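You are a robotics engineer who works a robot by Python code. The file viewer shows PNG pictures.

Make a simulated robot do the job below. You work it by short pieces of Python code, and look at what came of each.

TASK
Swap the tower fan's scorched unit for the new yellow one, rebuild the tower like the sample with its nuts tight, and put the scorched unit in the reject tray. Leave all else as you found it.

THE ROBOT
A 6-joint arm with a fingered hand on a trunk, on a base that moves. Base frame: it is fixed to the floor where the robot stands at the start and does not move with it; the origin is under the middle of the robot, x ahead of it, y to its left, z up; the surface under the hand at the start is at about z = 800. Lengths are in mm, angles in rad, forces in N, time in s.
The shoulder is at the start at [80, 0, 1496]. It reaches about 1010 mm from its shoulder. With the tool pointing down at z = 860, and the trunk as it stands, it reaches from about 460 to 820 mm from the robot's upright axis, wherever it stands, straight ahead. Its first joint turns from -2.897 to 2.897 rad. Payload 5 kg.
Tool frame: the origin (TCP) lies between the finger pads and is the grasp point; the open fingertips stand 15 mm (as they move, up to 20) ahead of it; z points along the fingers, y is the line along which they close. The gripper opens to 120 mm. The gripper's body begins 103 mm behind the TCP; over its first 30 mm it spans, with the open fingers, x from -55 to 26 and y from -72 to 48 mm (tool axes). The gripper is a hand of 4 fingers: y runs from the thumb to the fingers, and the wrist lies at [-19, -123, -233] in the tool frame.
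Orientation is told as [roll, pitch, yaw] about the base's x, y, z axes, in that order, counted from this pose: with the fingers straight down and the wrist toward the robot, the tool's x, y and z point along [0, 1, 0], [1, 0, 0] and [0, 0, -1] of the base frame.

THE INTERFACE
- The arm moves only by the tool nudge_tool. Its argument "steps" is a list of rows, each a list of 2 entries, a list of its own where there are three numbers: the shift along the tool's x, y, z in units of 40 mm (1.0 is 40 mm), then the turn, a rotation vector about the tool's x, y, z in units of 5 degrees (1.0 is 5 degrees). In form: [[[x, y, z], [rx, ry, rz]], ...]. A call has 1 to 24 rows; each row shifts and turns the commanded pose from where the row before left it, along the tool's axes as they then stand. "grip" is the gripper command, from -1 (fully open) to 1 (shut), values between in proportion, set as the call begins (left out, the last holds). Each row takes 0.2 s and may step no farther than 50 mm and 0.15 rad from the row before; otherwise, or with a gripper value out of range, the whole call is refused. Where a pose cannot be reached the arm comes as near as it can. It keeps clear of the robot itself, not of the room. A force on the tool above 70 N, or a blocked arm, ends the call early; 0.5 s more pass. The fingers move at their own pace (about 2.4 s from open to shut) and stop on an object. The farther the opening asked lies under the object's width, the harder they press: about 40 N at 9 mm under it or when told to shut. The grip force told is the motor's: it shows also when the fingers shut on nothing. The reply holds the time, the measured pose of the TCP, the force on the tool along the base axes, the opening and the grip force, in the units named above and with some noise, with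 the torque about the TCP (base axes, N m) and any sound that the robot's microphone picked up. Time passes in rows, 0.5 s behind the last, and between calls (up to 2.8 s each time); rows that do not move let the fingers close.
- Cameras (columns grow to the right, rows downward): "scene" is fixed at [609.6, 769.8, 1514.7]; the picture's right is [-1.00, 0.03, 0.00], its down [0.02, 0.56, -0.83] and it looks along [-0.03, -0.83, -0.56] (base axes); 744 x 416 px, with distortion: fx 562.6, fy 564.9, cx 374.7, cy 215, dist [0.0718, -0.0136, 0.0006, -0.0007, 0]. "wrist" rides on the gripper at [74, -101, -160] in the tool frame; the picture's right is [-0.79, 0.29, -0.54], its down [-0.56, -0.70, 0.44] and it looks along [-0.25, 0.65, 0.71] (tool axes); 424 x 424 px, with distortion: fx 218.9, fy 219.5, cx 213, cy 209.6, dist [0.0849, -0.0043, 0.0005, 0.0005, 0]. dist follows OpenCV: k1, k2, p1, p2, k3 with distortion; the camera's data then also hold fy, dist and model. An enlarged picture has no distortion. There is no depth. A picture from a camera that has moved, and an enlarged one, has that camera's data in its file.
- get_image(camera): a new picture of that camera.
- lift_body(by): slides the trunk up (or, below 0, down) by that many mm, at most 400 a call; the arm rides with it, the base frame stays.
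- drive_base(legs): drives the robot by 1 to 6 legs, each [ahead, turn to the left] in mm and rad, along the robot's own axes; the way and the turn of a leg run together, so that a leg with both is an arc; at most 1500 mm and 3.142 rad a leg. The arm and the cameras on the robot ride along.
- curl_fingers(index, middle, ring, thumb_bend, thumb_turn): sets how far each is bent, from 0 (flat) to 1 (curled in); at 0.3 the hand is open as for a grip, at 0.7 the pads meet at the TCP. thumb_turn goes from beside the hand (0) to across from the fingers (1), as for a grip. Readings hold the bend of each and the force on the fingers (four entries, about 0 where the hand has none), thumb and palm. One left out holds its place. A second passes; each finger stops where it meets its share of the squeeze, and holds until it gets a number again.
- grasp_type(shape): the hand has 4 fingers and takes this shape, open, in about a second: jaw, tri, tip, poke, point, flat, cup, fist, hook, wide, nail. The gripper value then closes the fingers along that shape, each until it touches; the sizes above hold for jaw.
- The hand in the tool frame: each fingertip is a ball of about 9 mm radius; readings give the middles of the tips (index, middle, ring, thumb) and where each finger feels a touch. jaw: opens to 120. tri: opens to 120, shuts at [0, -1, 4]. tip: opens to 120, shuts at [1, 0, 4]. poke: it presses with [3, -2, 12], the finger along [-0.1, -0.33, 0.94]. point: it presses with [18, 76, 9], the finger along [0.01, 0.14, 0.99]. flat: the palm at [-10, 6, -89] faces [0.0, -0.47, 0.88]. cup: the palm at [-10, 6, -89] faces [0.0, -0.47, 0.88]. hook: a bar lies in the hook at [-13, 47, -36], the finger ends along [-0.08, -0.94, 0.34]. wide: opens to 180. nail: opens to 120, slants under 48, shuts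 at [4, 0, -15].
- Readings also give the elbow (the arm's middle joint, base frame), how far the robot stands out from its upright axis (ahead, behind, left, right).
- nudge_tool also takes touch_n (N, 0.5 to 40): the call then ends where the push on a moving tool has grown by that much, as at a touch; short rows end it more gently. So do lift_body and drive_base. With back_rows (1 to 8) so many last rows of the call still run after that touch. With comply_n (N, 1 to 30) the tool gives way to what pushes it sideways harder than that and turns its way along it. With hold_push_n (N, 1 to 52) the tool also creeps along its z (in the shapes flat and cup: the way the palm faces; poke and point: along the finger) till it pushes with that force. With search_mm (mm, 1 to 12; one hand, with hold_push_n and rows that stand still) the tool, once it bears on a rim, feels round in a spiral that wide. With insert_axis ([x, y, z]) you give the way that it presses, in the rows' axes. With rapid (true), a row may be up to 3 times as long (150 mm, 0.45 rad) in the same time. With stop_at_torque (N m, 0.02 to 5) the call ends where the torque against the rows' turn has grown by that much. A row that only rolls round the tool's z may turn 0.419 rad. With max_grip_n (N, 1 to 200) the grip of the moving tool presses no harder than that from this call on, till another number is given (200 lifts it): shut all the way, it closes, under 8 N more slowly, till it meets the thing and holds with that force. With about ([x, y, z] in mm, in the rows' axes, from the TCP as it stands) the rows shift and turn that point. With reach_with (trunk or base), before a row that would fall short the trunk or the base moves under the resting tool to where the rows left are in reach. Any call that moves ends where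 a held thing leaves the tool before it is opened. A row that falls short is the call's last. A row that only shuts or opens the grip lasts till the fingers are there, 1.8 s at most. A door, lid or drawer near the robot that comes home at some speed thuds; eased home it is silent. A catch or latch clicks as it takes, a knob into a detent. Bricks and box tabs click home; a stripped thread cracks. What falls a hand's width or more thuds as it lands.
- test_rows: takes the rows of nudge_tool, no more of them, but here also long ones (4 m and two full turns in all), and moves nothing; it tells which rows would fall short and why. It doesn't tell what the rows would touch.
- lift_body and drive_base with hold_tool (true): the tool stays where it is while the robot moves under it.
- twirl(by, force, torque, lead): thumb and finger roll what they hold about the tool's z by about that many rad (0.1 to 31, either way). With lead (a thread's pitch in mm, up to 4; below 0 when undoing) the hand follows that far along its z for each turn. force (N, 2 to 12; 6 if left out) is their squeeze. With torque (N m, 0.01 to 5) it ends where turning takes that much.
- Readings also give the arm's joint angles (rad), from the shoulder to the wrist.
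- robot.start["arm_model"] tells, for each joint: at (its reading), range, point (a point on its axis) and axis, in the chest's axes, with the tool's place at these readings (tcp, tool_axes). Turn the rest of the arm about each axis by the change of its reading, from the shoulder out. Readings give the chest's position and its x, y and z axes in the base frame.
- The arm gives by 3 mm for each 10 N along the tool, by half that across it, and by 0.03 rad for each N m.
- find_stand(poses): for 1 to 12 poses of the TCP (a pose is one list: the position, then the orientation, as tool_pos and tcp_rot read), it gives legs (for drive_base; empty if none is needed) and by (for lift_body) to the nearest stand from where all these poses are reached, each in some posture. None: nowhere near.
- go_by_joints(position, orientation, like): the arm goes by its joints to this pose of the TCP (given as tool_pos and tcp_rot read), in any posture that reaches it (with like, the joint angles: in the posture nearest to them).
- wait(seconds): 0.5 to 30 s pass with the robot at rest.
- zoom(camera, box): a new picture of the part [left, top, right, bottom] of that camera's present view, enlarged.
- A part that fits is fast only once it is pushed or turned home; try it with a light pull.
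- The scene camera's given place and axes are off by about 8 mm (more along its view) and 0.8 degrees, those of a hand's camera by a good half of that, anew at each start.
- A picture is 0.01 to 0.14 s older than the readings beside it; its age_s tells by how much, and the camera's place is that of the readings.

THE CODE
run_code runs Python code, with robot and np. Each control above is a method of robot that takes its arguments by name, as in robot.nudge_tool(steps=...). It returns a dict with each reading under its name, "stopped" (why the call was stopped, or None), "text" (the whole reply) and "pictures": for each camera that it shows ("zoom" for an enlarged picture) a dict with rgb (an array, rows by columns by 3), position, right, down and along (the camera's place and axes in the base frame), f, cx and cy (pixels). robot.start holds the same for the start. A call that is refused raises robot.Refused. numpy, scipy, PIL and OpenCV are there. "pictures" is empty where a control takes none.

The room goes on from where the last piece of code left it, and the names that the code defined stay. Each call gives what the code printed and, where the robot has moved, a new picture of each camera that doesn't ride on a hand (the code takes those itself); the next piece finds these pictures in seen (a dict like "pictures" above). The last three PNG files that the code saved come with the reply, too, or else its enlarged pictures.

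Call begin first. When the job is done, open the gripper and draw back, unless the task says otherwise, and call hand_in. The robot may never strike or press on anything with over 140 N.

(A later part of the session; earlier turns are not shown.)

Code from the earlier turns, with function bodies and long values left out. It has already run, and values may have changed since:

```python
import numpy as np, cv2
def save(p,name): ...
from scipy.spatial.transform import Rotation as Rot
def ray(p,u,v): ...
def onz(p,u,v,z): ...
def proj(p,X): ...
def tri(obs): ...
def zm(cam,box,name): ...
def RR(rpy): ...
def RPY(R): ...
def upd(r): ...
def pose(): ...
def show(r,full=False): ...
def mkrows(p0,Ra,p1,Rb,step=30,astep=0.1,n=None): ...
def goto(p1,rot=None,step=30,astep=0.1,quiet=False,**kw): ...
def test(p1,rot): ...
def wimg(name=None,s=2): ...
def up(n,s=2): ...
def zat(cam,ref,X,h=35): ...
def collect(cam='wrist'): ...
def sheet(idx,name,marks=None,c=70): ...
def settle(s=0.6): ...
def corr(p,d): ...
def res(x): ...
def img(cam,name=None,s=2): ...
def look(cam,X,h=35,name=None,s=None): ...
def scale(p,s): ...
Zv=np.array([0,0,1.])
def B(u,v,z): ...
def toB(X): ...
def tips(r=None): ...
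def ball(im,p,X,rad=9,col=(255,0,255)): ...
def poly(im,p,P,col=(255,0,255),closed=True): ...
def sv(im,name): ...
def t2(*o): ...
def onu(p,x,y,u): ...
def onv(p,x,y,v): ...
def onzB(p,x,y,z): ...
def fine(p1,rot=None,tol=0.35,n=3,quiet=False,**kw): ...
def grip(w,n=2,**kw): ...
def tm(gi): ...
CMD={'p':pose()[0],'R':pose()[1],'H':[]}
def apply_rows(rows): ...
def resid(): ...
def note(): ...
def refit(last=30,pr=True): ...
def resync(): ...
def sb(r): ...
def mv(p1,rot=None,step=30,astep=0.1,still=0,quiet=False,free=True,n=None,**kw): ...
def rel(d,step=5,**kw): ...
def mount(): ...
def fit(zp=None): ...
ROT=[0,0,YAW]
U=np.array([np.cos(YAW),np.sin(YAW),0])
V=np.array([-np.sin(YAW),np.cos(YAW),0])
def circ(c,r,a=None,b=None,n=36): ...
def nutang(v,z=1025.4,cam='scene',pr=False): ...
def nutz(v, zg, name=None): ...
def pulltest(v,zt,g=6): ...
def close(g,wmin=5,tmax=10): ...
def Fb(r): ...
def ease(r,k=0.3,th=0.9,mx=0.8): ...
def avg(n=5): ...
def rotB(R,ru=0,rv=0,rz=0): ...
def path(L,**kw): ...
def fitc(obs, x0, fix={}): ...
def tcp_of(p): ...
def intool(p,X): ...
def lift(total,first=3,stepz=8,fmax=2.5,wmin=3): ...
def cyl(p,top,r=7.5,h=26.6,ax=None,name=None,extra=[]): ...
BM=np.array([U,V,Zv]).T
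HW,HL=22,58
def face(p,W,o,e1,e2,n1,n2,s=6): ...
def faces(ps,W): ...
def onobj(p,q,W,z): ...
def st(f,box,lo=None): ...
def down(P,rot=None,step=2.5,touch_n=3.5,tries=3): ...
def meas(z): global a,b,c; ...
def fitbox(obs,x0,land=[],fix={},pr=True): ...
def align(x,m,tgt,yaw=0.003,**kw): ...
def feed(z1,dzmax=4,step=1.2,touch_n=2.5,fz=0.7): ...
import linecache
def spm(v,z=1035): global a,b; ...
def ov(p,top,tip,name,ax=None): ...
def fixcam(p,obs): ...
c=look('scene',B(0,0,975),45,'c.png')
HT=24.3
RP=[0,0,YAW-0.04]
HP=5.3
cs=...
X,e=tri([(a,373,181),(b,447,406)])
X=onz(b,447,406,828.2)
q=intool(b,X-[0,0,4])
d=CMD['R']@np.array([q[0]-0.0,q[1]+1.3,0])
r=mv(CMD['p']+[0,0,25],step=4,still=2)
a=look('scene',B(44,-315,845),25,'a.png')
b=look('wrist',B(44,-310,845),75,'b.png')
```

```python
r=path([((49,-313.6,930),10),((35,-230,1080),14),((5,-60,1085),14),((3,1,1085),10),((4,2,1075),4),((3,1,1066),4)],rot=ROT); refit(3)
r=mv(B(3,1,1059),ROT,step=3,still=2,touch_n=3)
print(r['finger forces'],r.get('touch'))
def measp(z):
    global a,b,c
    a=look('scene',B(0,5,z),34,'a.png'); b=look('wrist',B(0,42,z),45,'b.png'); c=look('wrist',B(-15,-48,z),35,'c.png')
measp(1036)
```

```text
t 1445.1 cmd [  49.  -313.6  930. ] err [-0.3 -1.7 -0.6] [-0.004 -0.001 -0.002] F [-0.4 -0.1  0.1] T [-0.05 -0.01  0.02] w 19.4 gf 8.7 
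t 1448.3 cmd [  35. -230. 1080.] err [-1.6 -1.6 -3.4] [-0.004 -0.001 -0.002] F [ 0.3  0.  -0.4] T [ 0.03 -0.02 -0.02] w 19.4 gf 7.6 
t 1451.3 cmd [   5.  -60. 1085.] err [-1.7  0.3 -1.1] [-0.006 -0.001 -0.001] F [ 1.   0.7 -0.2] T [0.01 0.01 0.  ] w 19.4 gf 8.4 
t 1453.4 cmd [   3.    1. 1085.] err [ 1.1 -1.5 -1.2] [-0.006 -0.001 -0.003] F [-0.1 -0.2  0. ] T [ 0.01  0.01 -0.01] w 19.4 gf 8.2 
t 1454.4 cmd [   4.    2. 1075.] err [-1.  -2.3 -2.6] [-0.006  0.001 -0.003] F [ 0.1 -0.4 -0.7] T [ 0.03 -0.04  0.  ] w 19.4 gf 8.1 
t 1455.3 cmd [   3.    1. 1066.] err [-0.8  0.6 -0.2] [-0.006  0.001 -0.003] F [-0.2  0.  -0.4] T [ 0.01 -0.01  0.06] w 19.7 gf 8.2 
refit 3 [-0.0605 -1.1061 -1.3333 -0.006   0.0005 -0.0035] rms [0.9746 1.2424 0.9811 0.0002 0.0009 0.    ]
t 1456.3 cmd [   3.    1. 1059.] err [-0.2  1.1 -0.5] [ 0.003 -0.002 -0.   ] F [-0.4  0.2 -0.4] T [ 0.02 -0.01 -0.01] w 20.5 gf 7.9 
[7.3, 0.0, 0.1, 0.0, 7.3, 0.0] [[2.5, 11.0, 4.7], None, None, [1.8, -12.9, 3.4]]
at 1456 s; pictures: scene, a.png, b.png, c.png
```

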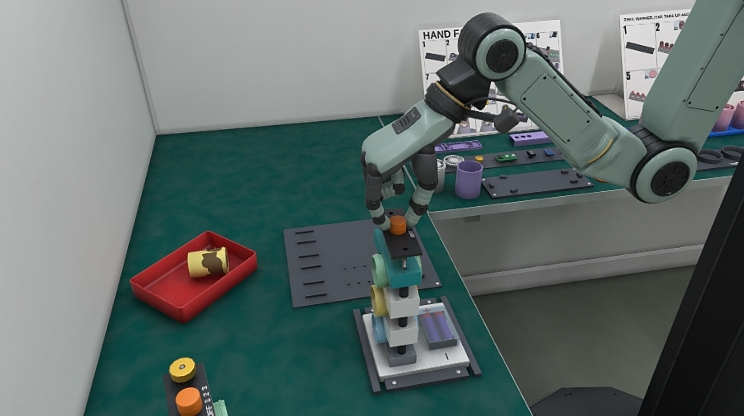

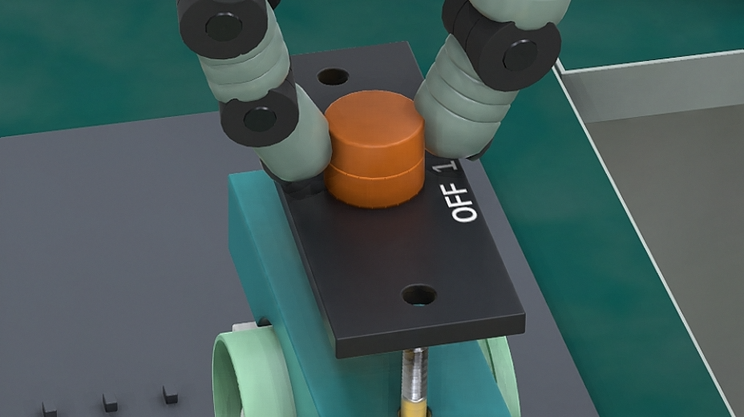

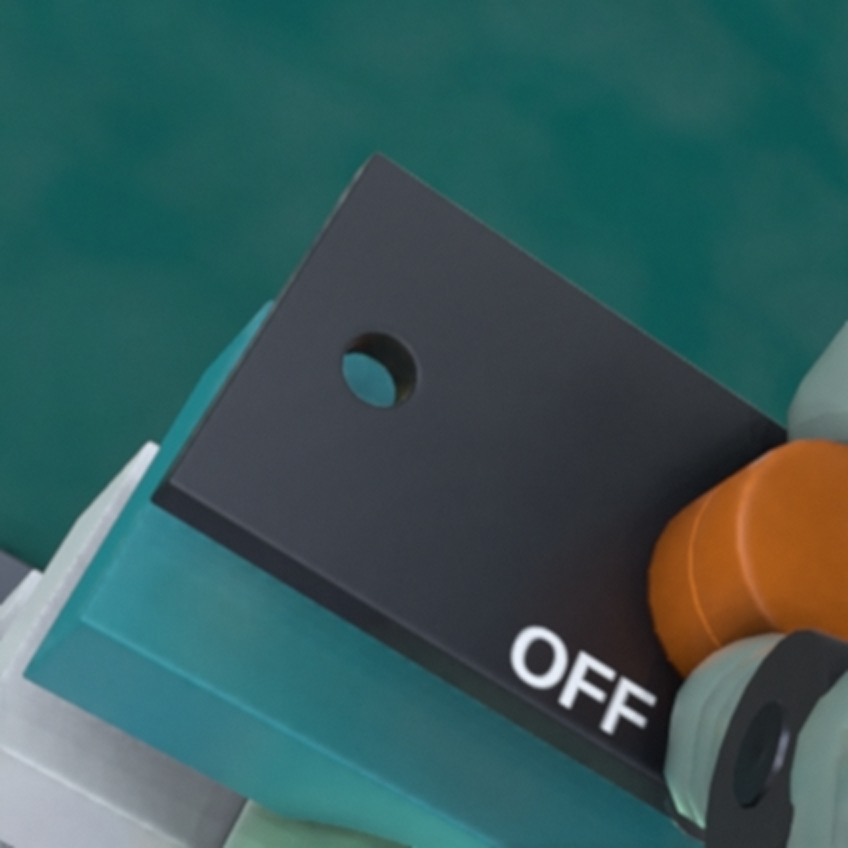

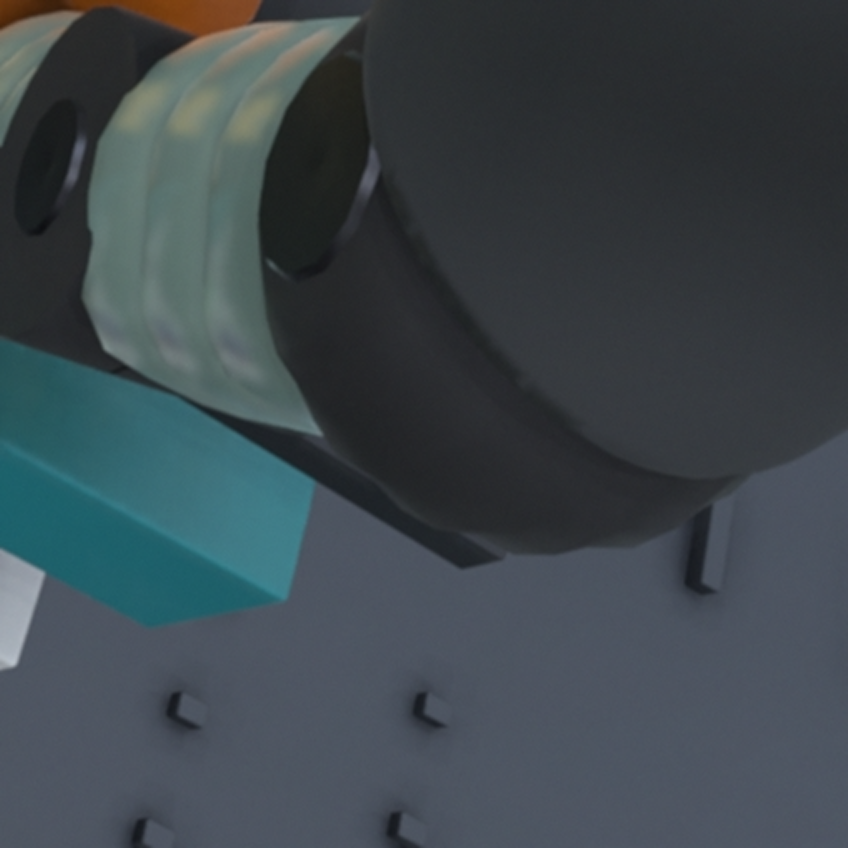

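```python
TE=lambda m: B(-0.44,-0.3,1005.5)+BM@(Rot.from_rotvec([0,0,0.0121]).as_matrix()@np.array(m,float))
x,Wf,cs=fitbox([(a,(0,46,0),(419,295)),(a,(0,-46,0),(333,76.5)),(a,(-HW,HL,0),(525,313)),(a,(HW,HL,0),(336,339)),(a,(-HW,HL,-HP),(525,332)),(a,(HW,HL,-HP),(336,359)),(a,(-HW,-HL,0),(409,41)),
 (b,(0,46,0),(381,370)),(b,(-HW,HL,0),(172,483)),(b,(HW,HL,0),(378,152)),(b,(-HW,HL,-HP),(151,499)),(c,(-HW,-HL,0),(506,557)),(c,(-HW,-HL,-HP),(463,569))],[0,0,1040],
 land=[(b,TE((-HW,HL,0)),(83,621)),(b,TE((-HW,HL,-HT)),(24,677)),(c,TE((-HW,-HL,0)),(287,601)),(c,TE((-HW,-HL,-HT)),(150,628)),(a,TE((HW,-HL,0)),(229,174))])
hl,hr=Wf((0,46,-HP)),Wf((0,-46,-HP)); print('bottom holes',hl.round(1),hr.round(1))
print('rodL scene',onv(cs[0],414.5,380,46.4))
```

```text
pose [  -1.      2.48 1042.02] [ 0.0055  0.0242 -0.016 ] sd [0.1  0.13 0.2 ] [0.0019 0.0052 0.0012]
 res [0, 0, 0, 0, 1, 0, 0, 1, 1, 0, 0, 0, -1, -1, 1, 0, -1, -1, 1, 0, 1, 1, -1, 1, 1, -1, 0, -1, 0, 1, 1, 0, -2, 0, -1, 0]
bottom holes [  -0.4   48.5 1037. ] [  -1.9  -43.5 1036.5]
rodL scene [  -0.5   46.4 1015.9]
at 1456 s; pictures: none, as the robot has not moved
```

```python
r=align(x,(0,0,-HP),(-0.35,0.3,1031.5),yaw=0.003)
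settle(0.6)
measp(1032)
```

```text
t 1457.6 cmd [   3.3   -1.  1053.9] err [ 1.2 -0.3  0.9] [ 0.005  0.    -0.004] F [ 0.1  0.  -0.4] T [ 0.03  0.   -0.01] w 19.3 gf 7.9
at 1458 s; pictures: scene, a.png, b.png, c.png
```

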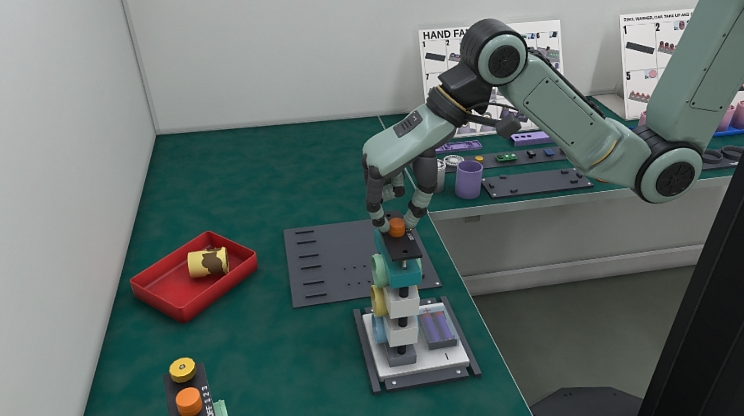

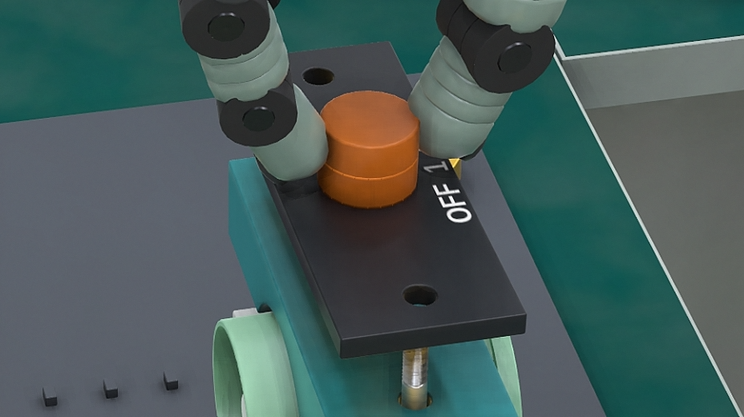

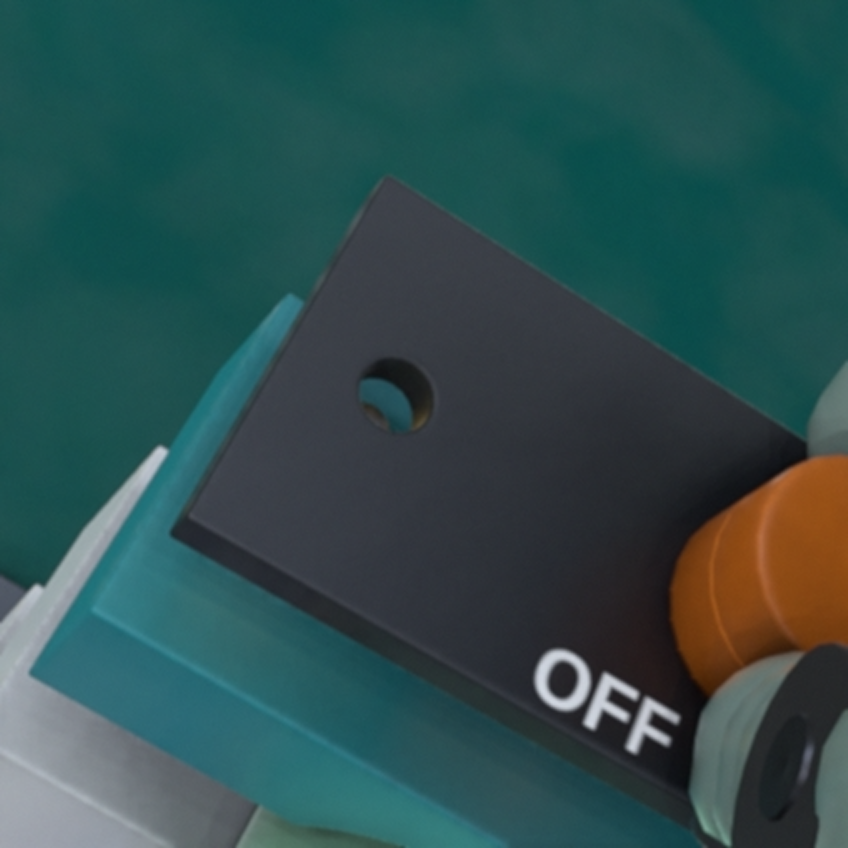

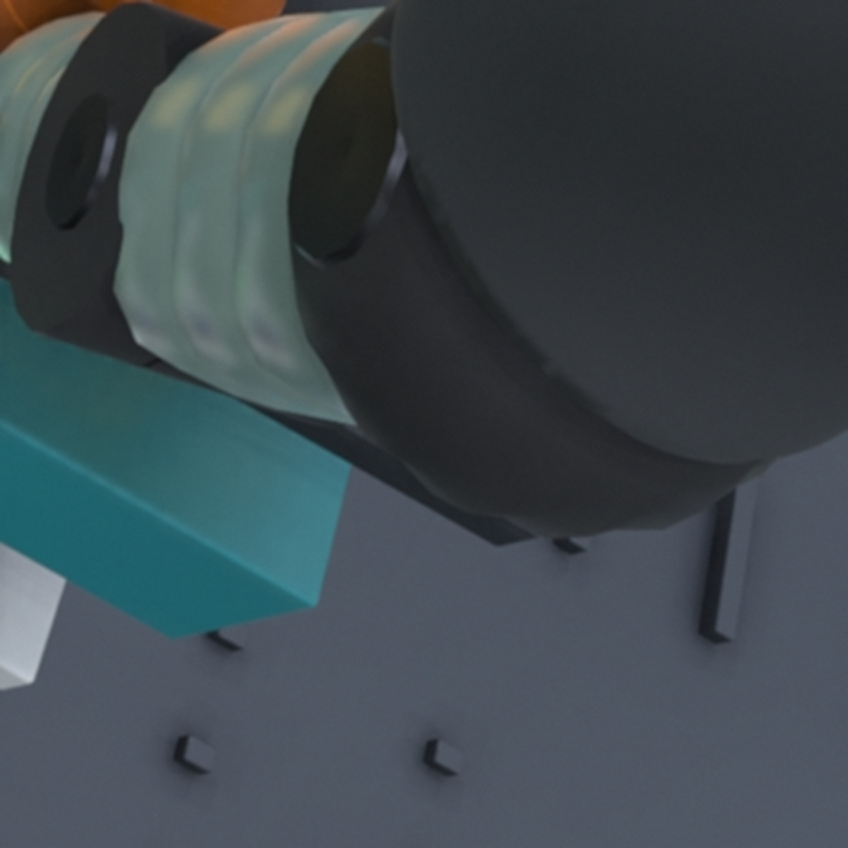

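```python
x,Wf,cs=fitbox([(a,(0,46,0),(420.5,295)),(a,(0,-46,0),(318,77)),(a,(-HW,HL,0),(526,314)),(a,(HW,HL,0),(341,340)),(a,(-HW,HL,-HP),(526,333)),(a,(HW,HL,-HP),(340,359)),(a,(-HW,-HL,0),(391,41)),
 (b,(0,46,0),(396,395)),(b,(-HW,HL,0),(190,516)),(b,(HW,HL,0),(389,176)),(b,(-HW,HL,-HP),(170,533)),(c,(-HW,-HL,0),(541,537)),(c,(-HW,-HL,-HP),(497,546))],[0,0,1036],
 land=[(b,TE((-HW,HL,0)),(94,609)),(b,TE((-HW,HL,-HT)),(30,674)),(b,TE((HW,HL,0)),(291,293)),(c,TE((-HW,-HL,0)),(317,605)),(c,TE((-HW,-HL,-HT)),(173,638)),(a,TE((HW,-HL,0)),(229,160))])
hl,hr=Wf((0,46,-HP)),Wf((0,-46,-HP)); print('bottom holes',hl.round(1),hr.round(1))
print('rodL scene',onv(cs[0],415,370,46.4))
```

```text
pose [   0.13    0.04 1036.26] [-0.0036 -0.01    0.0291] sd [0.1  0.12 0.19] [0.0019 0.0053 0.0012]
 res [-1, 1, 1, 0, 1, 0, 0, 1, 0, -1, 0, 0, -1, 0, 2, 0, -1, 0, 0, -1, 0, 1, -1, 0, 1, 0, 0, 1, -1, 1, 2, -1, 1, 0, -1, 0, -1, 0]
bottom holes [  -1.2   46.  1030.8] [   1.5  -46.  1031.1]
rodL scene [  -0.6   46.4 1014.7]
at 1458 s; pictures: none, as the robot has not moved
```

```python
x2=x.copy(); x2[4]*=0.3
r=align(x2,(0,0,-HP),(-0.3,0.3,1030.5),yaw=0.009)
settle(0.6)
measp(1032)
```

```text
t 1459.5 cmd [   2.9   -0.9 1053.4] err [ 1.4  1.4 -0.3] [ 0.002 -0.005  0.004] F [-0.  -0.  -0.3] T [ 0.    0.01 -0.02] w 19.3 gf 8.3
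at 1460 s; pictures: scene, a.png, b.png, c.png
```

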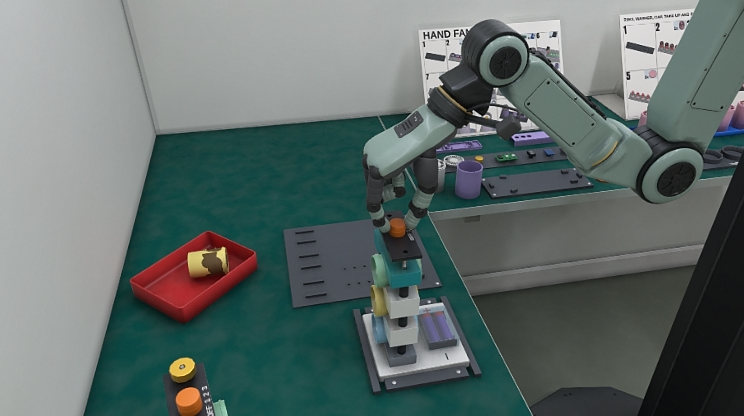

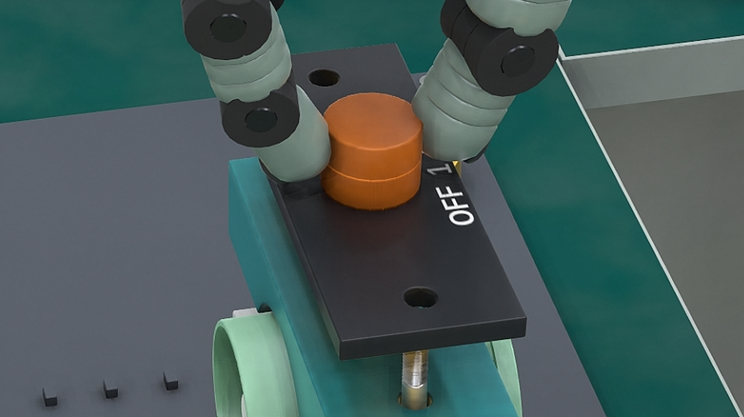

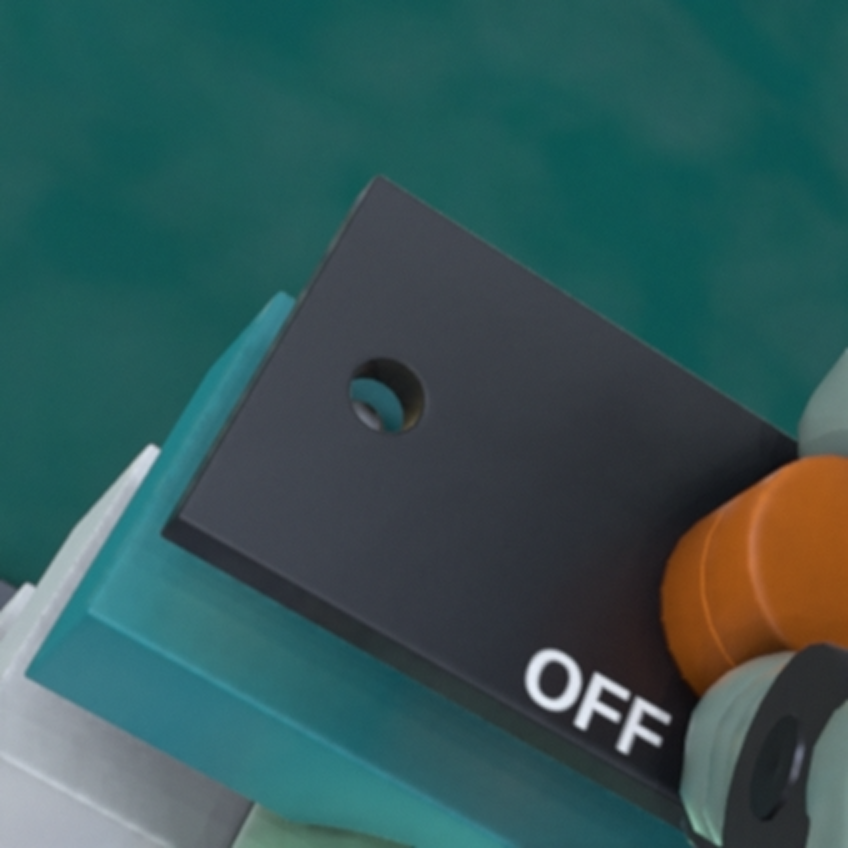

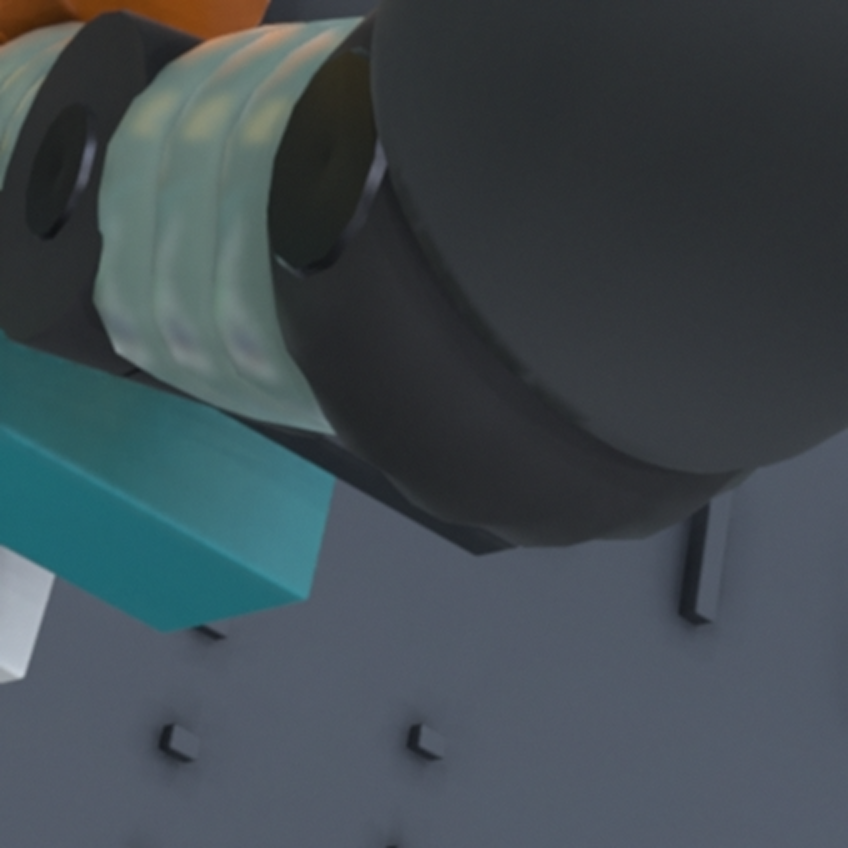

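```python
r=mv(CMD['p']+0.4*U+0.1*V-0.5*Zv,rotB(CMD['R'],rz=-0.006),still=3,free=False)
r=feed(1043,dzmax=2.5,step=0.9,touch_n=2.0,fz=0.5)
print(r['finger forces'],r.get('touch'))
a=look('scene',B(0,5,1025),34,'a.png'); b=look('wrist',B(0,10,1025),75,'b.png')
```

```text
t 1461.0 cmd [   3.3   -0.8 1052.9] err [0.5 0.4 0.2] [ 0.001 -0.005  0.001] F [-0.1  0.1 -0.2] T [-0.01  0.01 -0.02] w 19.3 gf 8.0 
t 1462.2 cmd [   3.3   -0.8 1050.4] err [ 0.9 -0.6 -0.9] [-0.    -0.003 -0.   ] F [-0.2  0.  -0.6] T [ 0.03  0.02 -0.01] w 19.3 gf 8.0 
t 1463.4 cmd [   3.3   -0.8 1047.9] err [ 0.8 -0.   0.2] [-0.    -0.003 -0.   ] F [-0.2  0.2 -0.6] T [0.03 0.04 0.02] w 19.3 gf 7.7 
t 1464.6 cmd [   3.3   -0.8 1045.4] err [ 0.3  0.9 -0. ] [-0.    -0.003 -0.   ] F [-0.5  0.1 -0.8] T [ 0.02 -0.    0.01] w 19.3 gf 7.9 
t 1465.8 cmd [   3.3   -0.8 1043. ] err [0.6 1.6 1.2] [-0.    -0.003 -0.   ] F [-0.   0.3 -0.2] T [-0.07  0.06  0.01] w 19.3 gf 8.2 
[7.0, 0.0, 0.1, 0.0, 7.3, 0.0] [[2.7, 10.7, 4.1], None, None, [1.3, -13.1, 3.3]]
at 1466 s; pictures: scene, a.png, b.png
```

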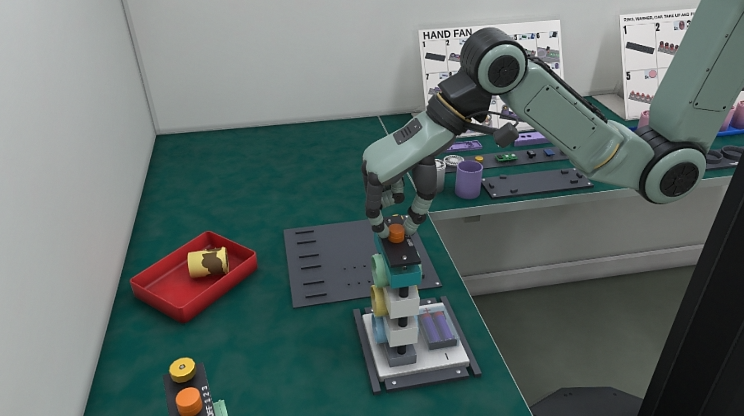

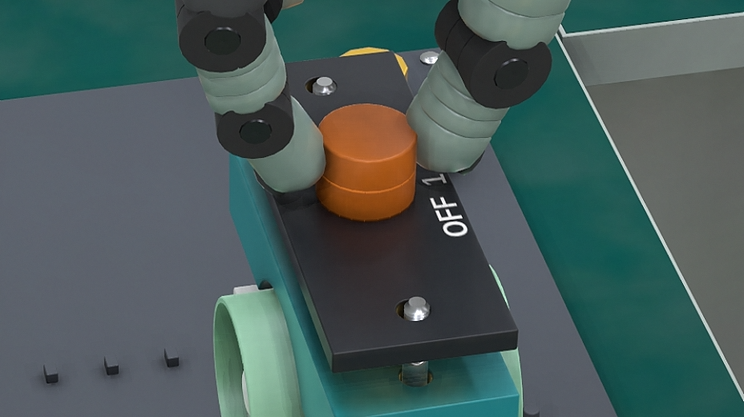

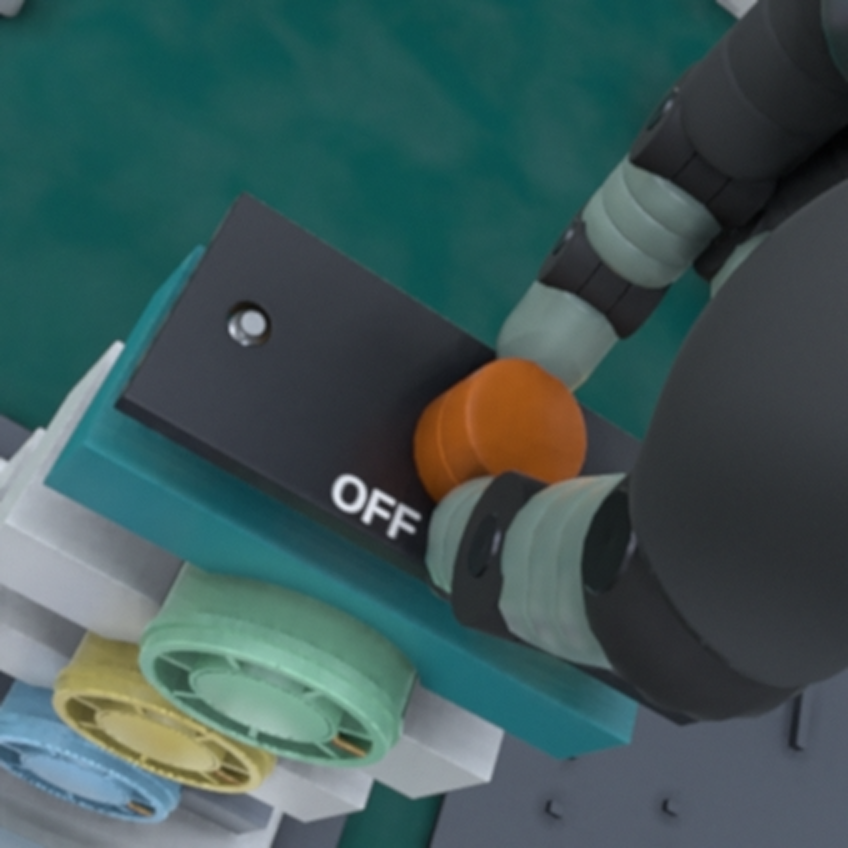

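```python
r=rel([-0.9,0,-3],step=1,still=2,free=False)
r=feed(1031,dzmax=4.5,step=1.2,touch_n=2.5,fz=0.6)
if CMD['p'][2]<1031.1: r=feed(1026,dzmax=1.3,step=0.65,touch_n=2.5,fz=0.6)
print(r['finger forces'],r.get('touch'))
a=look('scene',B(0,5,1015),34,'a.png')
```

```text
t 1467.2 cmd [   2.4   -0.8 1040. ] err [ 2.   0.  -0.3] [ 0.001 -0.004  0.001] F [-0.1 -0.3 -0.4] T [ 0.    0.02 -0.02] w 19.3 gf 7.5 
t 1468.6 cmd [   2.4   -0.8 1035.5] err [2.6 0.1 0.5] [ 0.002 -0.001 -0.002] F [ 0.1  0.2 -0.1] T [-0.01 -0.02 -0.02] w 19.3 gf 7.8 
t 1470.0 cmd [   2.4   -0.8 1031. ] err [ 1.7 -0.   0.4] [ 0.002 -0.001 -0.002] F [-0.2  0.5  0.6] T [0.   0.01 0.03] w 19.3 gf 8.2 
t 1471.0 cmd [   2.4   -0.8 1029.7] err [2.5 1.1 0.1] [ 0.002 -0.001 -0.002] F [ 0.1  0.  -1.3] T [ 0.02 -0.02  0.02] w 19.2 gf 7.8 
t 1472.0 cmd [   2.4   -0.8 1028.4] err [1.9 1.4 0.5] [ 0.002 -0.001 -0.002] F [-0.1 -0.1  0.3] T [0.01 0.02 0.01] w 19.2 gf 8.0 
t 1473.0 cmd [   2.4   -0.8 1027.1] err [1.9 1.3 1.4] [ 0.002 -0.005 -0.001] F [-0.6 -0.1  1.2] T [-0.01 -0.01  0.  ] w 18.9 gf 7.9 
HALT
[6.9, 0.1, 0.1, 0.0, 7.4, 0.0] [[1.8, 11.8, 5.2], None, None, [1.6, -12.4, 3.0]]
at 1473 s; pictures: scene, a.png
```

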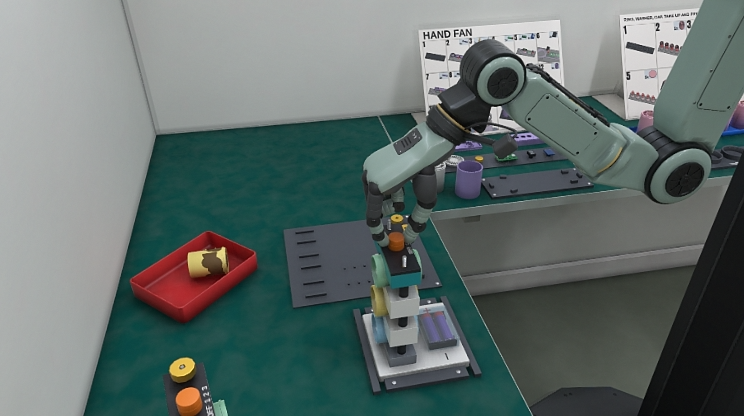

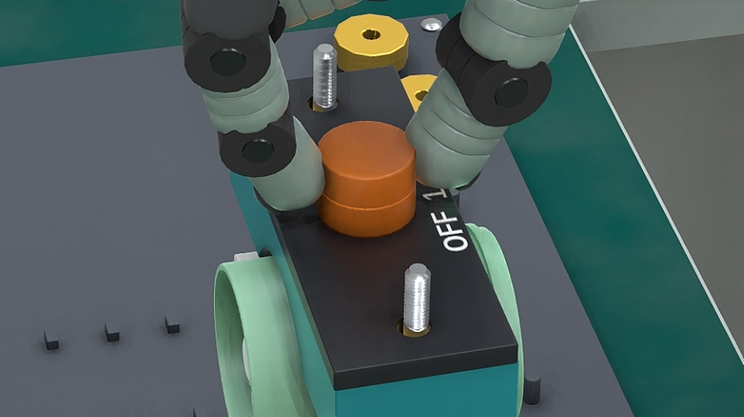

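```python
r=grip(38,n=3)
r=rel([0,0,20],step=3,still=1,touch_n=3.5)
assert not r['stopped']
r=mv(B(2,-1,1085),ROT,step=10,still=1)
a=look('scene',B(0,0,1005),38,'a.png'); b=look('wrist',B(0,0,1010),70,'b.png')
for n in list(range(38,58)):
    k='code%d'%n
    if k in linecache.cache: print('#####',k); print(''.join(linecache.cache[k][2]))
```

```text
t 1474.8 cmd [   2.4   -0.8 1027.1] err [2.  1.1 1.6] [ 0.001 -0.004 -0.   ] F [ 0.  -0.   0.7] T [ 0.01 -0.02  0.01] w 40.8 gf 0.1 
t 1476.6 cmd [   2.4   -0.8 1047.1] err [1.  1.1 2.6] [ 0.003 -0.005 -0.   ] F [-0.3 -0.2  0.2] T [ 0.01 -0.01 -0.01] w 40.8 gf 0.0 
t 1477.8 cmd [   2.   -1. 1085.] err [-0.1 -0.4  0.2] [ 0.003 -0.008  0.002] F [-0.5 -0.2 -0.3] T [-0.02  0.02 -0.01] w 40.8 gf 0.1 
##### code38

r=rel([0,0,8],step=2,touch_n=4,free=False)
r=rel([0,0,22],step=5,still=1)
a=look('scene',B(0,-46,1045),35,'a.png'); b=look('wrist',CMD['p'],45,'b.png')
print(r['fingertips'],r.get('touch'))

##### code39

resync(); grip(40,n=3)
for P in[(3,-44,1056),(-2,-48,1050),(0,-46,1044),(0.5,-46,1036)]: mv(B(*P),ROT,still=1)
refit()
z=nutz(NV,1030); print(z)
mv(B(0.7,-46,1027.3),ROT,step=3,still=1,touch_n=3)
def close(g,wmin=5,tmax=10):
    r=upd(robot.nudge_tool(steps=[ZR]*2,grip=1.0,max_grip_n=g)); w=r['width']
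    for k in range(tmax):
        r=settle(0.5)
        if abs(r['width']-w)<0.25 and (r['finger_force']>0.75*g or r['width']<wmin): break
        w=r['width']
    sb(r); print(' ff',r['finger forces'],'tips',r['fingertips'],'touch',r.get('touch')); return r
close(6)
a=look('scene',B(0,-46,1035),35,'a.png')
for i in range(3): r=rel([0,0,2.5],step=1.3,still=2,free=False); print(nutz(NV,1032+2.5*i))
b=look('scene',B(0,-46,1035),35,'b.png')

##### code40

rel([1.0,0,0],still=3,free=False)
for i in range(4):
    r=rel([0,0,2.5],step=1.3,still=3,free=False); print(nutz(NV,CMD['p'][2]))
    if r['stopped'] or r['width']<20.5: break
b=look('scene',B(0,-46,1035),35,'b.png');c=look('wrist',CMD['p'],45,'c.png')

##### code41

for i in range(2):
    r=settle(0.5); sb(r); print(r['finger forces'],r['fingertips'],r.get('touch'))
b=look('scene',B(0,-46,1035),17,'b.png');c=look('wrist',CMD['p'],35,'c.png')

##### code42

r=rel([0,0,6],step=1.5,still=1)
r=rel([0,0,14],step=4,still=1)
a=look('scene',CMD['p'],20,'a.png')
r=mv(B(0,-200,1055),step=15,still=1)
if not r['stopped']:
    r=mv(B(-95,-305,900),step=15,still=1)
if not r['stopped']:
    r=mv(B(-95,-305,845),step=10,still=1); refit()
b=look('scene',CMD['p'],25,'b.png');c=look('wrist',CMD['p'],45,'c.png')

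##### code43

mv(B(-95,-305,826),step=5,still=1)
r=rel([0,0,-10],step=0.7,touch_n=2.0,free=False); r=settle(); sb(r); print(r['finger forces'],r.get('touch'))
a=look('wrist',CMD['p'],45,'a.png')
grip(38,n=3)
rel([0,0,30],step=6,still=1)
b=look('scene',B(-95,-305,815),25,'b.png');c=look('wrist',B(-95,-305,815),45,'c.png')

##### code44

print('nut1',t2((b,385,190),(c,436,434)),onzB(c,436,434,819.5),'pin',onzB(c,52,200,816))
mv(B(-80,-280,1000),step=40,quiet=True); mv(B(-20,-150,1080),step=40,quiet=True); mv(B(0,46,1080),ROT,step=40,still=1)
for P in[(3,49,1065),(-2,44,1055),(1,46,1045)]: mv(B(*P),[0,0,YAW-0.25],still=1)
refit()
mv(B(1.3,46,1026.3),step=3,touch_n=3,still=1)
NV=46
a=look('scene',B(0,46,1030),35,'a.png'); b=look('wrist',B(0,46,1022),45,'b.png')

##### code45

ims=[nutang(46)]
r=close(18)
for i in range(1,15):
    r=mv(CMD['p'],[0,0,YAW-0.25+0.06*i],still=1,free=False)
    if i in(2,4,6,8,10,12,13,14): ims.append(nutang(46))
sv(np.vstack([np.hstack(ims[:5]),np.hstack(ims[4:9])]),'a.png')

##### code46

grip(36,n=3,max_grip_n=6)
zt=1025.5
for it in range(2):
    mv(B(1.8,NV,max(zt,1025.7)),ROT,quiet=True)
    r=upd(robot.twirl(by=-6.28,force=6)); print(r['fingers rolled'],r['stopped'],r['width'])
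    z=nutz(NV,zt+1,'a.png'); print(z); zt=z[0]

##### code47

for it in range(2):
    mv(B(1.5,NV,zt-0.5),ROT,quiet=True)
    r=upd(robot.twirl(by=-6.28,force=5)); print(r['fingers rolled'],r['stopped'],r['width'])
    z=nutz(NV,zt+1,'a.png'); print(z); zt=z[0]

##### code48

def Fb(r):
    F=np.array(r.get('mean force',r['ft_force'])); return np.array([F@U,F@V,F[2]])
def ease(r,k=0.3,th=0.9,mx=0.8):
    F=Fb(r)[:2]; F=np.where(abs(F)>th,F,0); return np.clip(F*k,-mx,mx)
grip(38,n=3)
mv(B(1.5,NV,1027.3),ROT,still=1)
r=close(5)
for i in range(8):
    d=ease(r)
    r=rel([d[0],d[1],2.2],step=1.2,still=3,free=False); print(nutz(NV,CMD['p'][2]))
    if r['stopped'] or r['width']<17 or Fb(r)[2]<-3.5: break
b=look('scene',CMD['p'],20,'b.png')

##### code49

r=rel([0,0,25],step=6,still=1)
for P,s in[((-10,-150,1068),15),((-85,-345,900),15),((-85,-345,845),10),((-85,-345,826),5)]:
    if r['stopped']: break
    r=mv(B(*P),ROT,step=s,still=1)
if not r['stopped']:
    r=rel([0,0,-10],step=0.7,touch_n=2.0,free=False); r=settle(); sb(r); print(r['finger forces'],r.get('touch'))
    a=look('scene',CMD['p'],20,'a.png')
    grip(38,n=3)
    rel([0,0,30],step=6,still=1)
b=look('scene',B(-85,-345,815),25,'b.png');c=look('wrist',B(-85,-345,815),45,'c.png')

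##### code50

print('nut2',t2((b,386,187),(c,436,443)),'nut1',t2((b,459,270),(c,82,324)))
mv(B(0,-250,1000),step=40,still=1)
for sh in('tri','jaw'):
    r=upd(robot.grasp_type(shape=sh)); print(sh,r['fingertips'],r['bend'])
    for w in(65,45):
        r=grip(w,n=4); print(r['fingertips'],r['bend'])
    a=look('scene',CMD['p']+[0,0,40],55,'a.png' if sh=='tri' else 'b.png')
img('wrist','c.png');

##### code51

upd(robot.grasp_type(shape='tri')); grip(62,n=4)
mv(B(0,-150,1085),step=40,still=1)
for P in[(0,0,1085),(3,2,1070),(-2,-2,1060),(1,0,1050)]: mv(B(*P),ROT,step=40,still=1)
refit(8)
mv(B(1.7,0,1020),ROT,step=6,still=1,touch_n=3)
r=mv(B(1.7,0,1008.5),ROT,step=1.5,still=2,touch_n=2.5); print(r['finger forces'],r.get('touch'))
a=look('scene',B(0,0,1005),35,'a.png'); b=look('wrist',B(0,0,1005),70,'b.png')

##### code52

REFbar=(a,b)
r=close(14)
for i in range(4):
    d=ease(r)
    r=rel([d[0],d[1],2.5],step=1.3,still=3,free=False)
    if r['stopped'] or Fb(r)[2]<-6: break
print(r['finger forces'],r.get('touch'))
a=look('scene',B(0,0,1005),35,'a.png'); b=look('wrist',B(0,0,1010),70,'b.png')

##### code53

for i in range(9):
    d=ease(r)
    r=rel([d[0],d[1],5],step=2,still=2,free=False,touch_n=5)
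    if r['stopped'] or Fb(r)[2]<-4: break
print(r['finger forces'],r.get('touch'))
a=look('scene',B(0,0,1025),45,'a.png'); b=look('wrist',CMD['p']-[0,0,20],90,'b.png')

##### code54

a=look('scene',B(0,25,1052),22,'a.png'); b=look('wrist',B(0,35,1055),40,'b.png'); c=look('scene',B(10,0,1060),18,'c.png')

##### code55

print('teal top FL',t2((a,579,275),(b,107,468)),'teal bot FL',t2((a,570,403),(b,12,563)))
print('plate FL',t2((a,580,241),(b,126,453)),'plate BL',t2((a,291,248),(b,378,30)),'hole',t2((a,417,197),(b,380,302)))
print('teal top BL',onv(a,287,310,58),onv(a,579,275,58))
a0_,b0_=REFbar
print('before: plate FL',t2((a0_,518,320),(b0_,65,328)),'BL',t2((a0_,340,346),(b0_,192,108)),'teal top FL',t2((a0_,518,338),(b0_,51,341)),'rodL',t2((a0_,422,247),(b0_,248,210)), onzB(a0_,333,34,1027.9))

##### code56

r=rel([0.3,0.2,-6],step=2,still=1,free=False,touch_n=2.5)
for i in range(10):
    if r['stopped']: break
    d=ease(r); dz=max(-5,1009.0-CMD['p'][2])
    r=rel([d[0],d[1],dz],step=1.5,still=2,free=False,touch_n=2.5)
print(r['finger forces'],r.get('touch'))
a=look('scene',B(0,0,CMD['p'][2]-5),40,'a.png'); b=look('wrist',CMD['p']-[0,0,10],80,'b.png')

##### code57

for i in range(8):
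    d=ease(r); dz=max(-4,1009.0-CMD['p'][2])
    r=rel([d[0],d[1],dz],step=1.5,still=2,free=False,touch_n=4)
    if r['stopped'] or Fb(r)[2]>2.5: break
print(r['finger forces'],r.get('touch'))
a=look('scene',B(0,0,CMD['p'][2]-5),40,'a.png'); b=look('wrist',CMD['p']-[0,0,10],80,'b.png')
at 1478 s; pictures: scene, a.png, b.png
```

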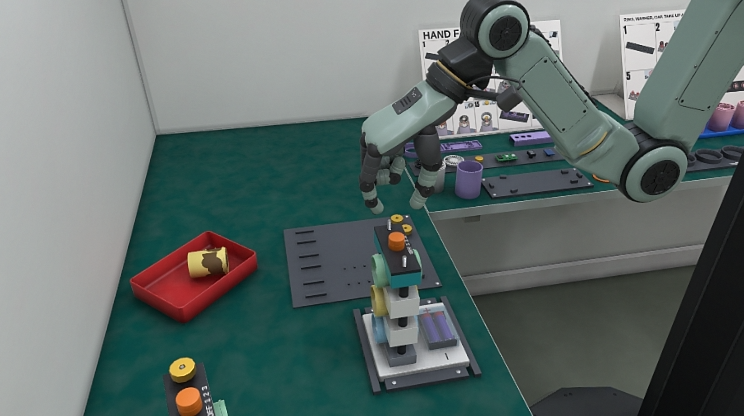

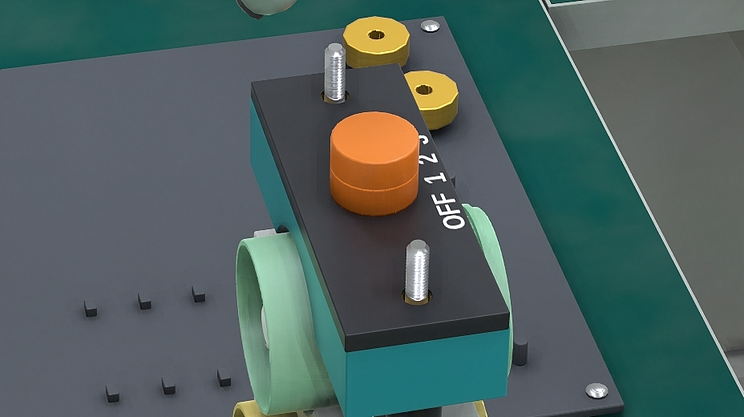

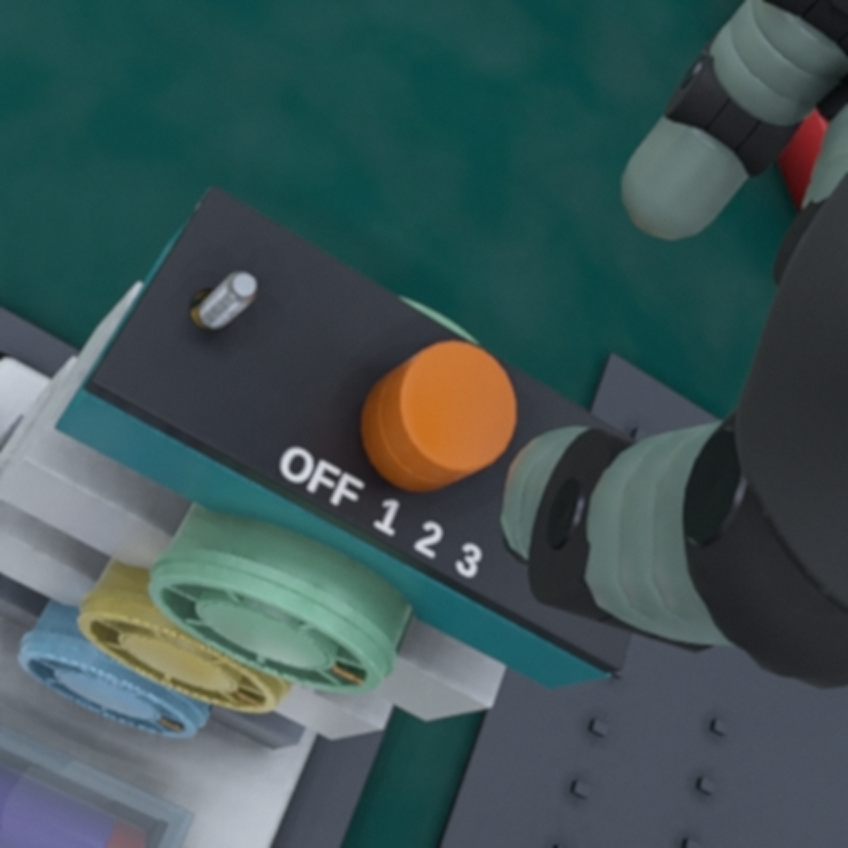

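```python
print('rodL',t2((a,418,244),(b,244,285)),onzB(a,418,244,1028.1),'rodR',onzB(a,335,47,1028.1))
x,Wf,cs=fitbox([(a,(-HW,HL,0),(509,312)),(a,(HW,HL,0),(343,336)),(a,(-HW,-HL,0),(400,64)),(a,(HW,-HL,0),(251,82)),(a,(0,46,0),(416.5,297)),(a,(0,-46,0),(333.5,97)),
 (b,(-HW,HL,0),(96,380)),(b,(HW,HL,0),(215,186)),(b,(-HW,-HL,0),(625,671))],[0,0,1010.6])
grip(38,n=2,max_grip_n=5)
r=path([((-30,-150,1085),35),((-92,-300,950),35),((-94,-306,910),20),((-98,-301,885),15),((-95.5,-304,865),10)],rot=ROT)
refit(4)
r=mv(B(-95.5,-304,848),ROT,step=5,still=2)
a=look('scene',B(-95,-315,822),22,'a.png'); b=look('wrist',B(-95,-310,820),55,'b.png')
```

```text
rodL (array([  -0.6,   46.7, 1028.2]), [array([0.8, 0.5]), array([ 1.3, -0.6])]) [  -0.5   46.3 1028.1] rodR [   0.2  -45.8 1028.1]
pose [  -0.      0.57 1011.18] [0.0001 0.0076 0.0039] sd [0.27 0.76 0.62] [0.0026 0.0075 0.0019]
 res [0, 1, 1, 1, -1, -1, -1, 1, -1, -1, 1, 0, -1, 0, 1, -1, 0, 1]
t 1478.3 cmd [   2.   -1. 1085.] err [-0.1 -0.3 -0. ] [ 0.001 -0.006  0.   ] F [ 0.2 -0.1  0.2] T [-0.01 -0.03 -0.01] w 40.8 gf 0.0 
t 1480.0 cmd [ -30. -150. 1085.] err [1.2 0.8 1.6] [ 0.003 -0.006  0.003] F [-0.7  0.  -0.8] T [-0.01 -0.02  0.  ] w 40.8 gf 0.0 
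t 1482.0 cmd [ -92. -300.  950.] err [1.6 1.  0.2] [ 0.002 -0.006  0.003] F [0.2 0.1 0.6] T [-0.02  0.   -0.01] w 40.8 gf 0.1 
t 1483.2 cmd [ -94. -306.  910.] err [ 2.1  1.9 -0.3] [ 0.002 -0.004 -0.001] F [0.2 0.6 0.2] T [0.01 0.02 0.  ] w 40.8 gf 0.0 
t 1484.0 cmd [ -98. -301.  885.] err [ 1.4  0.4 -0.5] [ 0.003 -0.004 -0.001] F [ 0.6 -0.   0.4] T [ 0.03 -0.02  0.  ] w 40.8 gf 0.0 
t 1484.9 cmd [ -95.5 -304.   865. ] err [ 0.6  0.8 -0.2] [ 0.003 -0.004 -0.001] F [ 0.2 -0.7 -0.2] T [-0.01 -0.05  0.01] w 40.8 gf 0.1 
refit 4 [ 1.2197  1.2612 -0.2     0.002  -0.0039 -0.0005] rms [0.5598 0.6491 0.2457 0.0004 0.0009 0.0017]
t 1486.2 cmd [ -95.5 -304.   848. ] err [ 0.1 -0.3 -0.2] [ 0.002  0.004 -0.001] F [-0.1 -0.3  0. ] T [ 0.02 -0.    0.05] w 40.8 gf 0.0
at 1486 s; pictures: scene, a.png, b.png
```

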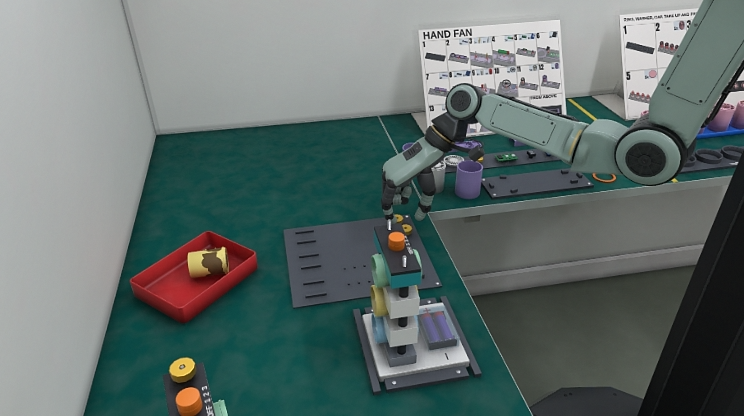

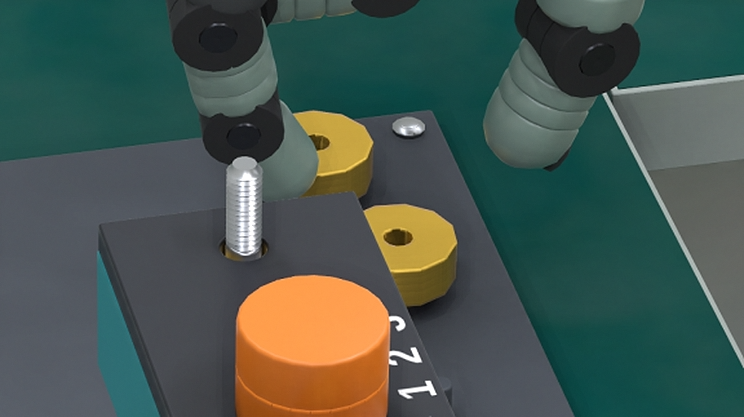

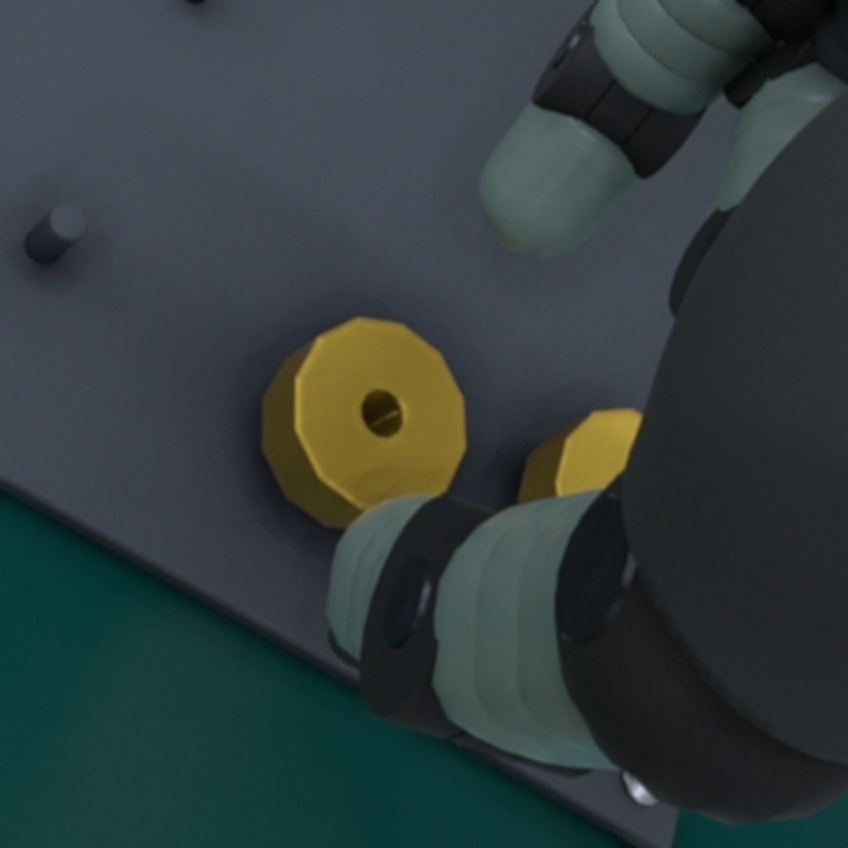

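```python
print(t2((a,398,237),(b,382,413)))
X=onz(b,382,413,819.3); print(toB(X).round(1),'tcp',toB(tcp_of(b)[0]).round(1))
def flats(p,c,pts,z):
    C=onzB(p,*c,z); A=[]
    for q in pts:
        d=toB(onz(p,*q,z))-C; A.append(np.arctan2(d[1],d[0]))
    m=np.angle(np.exp(12j*np.array(A)).mean())/12
    print('vertex angles',np.degrees(A).round(0),'r',np.linalg.norm(d).round(1))
    return (m+np.pi/12+np.pi/12)%(np.pi/6)-np.pi/12
fa=flats(b,(382,413),[(360,317),(403,324),(440,354),(463,398),(466,446),(295,380),(298,430),(318,340)],819.3); print('flat normal',fa)
q=intool(b,X+[0,0,848-820.3-4]); print(q)
```

```text
(array([ -97.6, -302.2,  822.6]), [array([-0.6, -0.6]), array([-1.3,  0.5])])
[ -95.7 -303.6  819.3] tcp [ -96.4 -303.4  849.6]
vertex angles [ 37.   8. -21. -51. -79. 101. 130.  71.] r 13.4
flat normal -0.09637178030832877
[-0.2  0.8  6.5]
at 1486 s; pictures: none, as the robot has not moved
```

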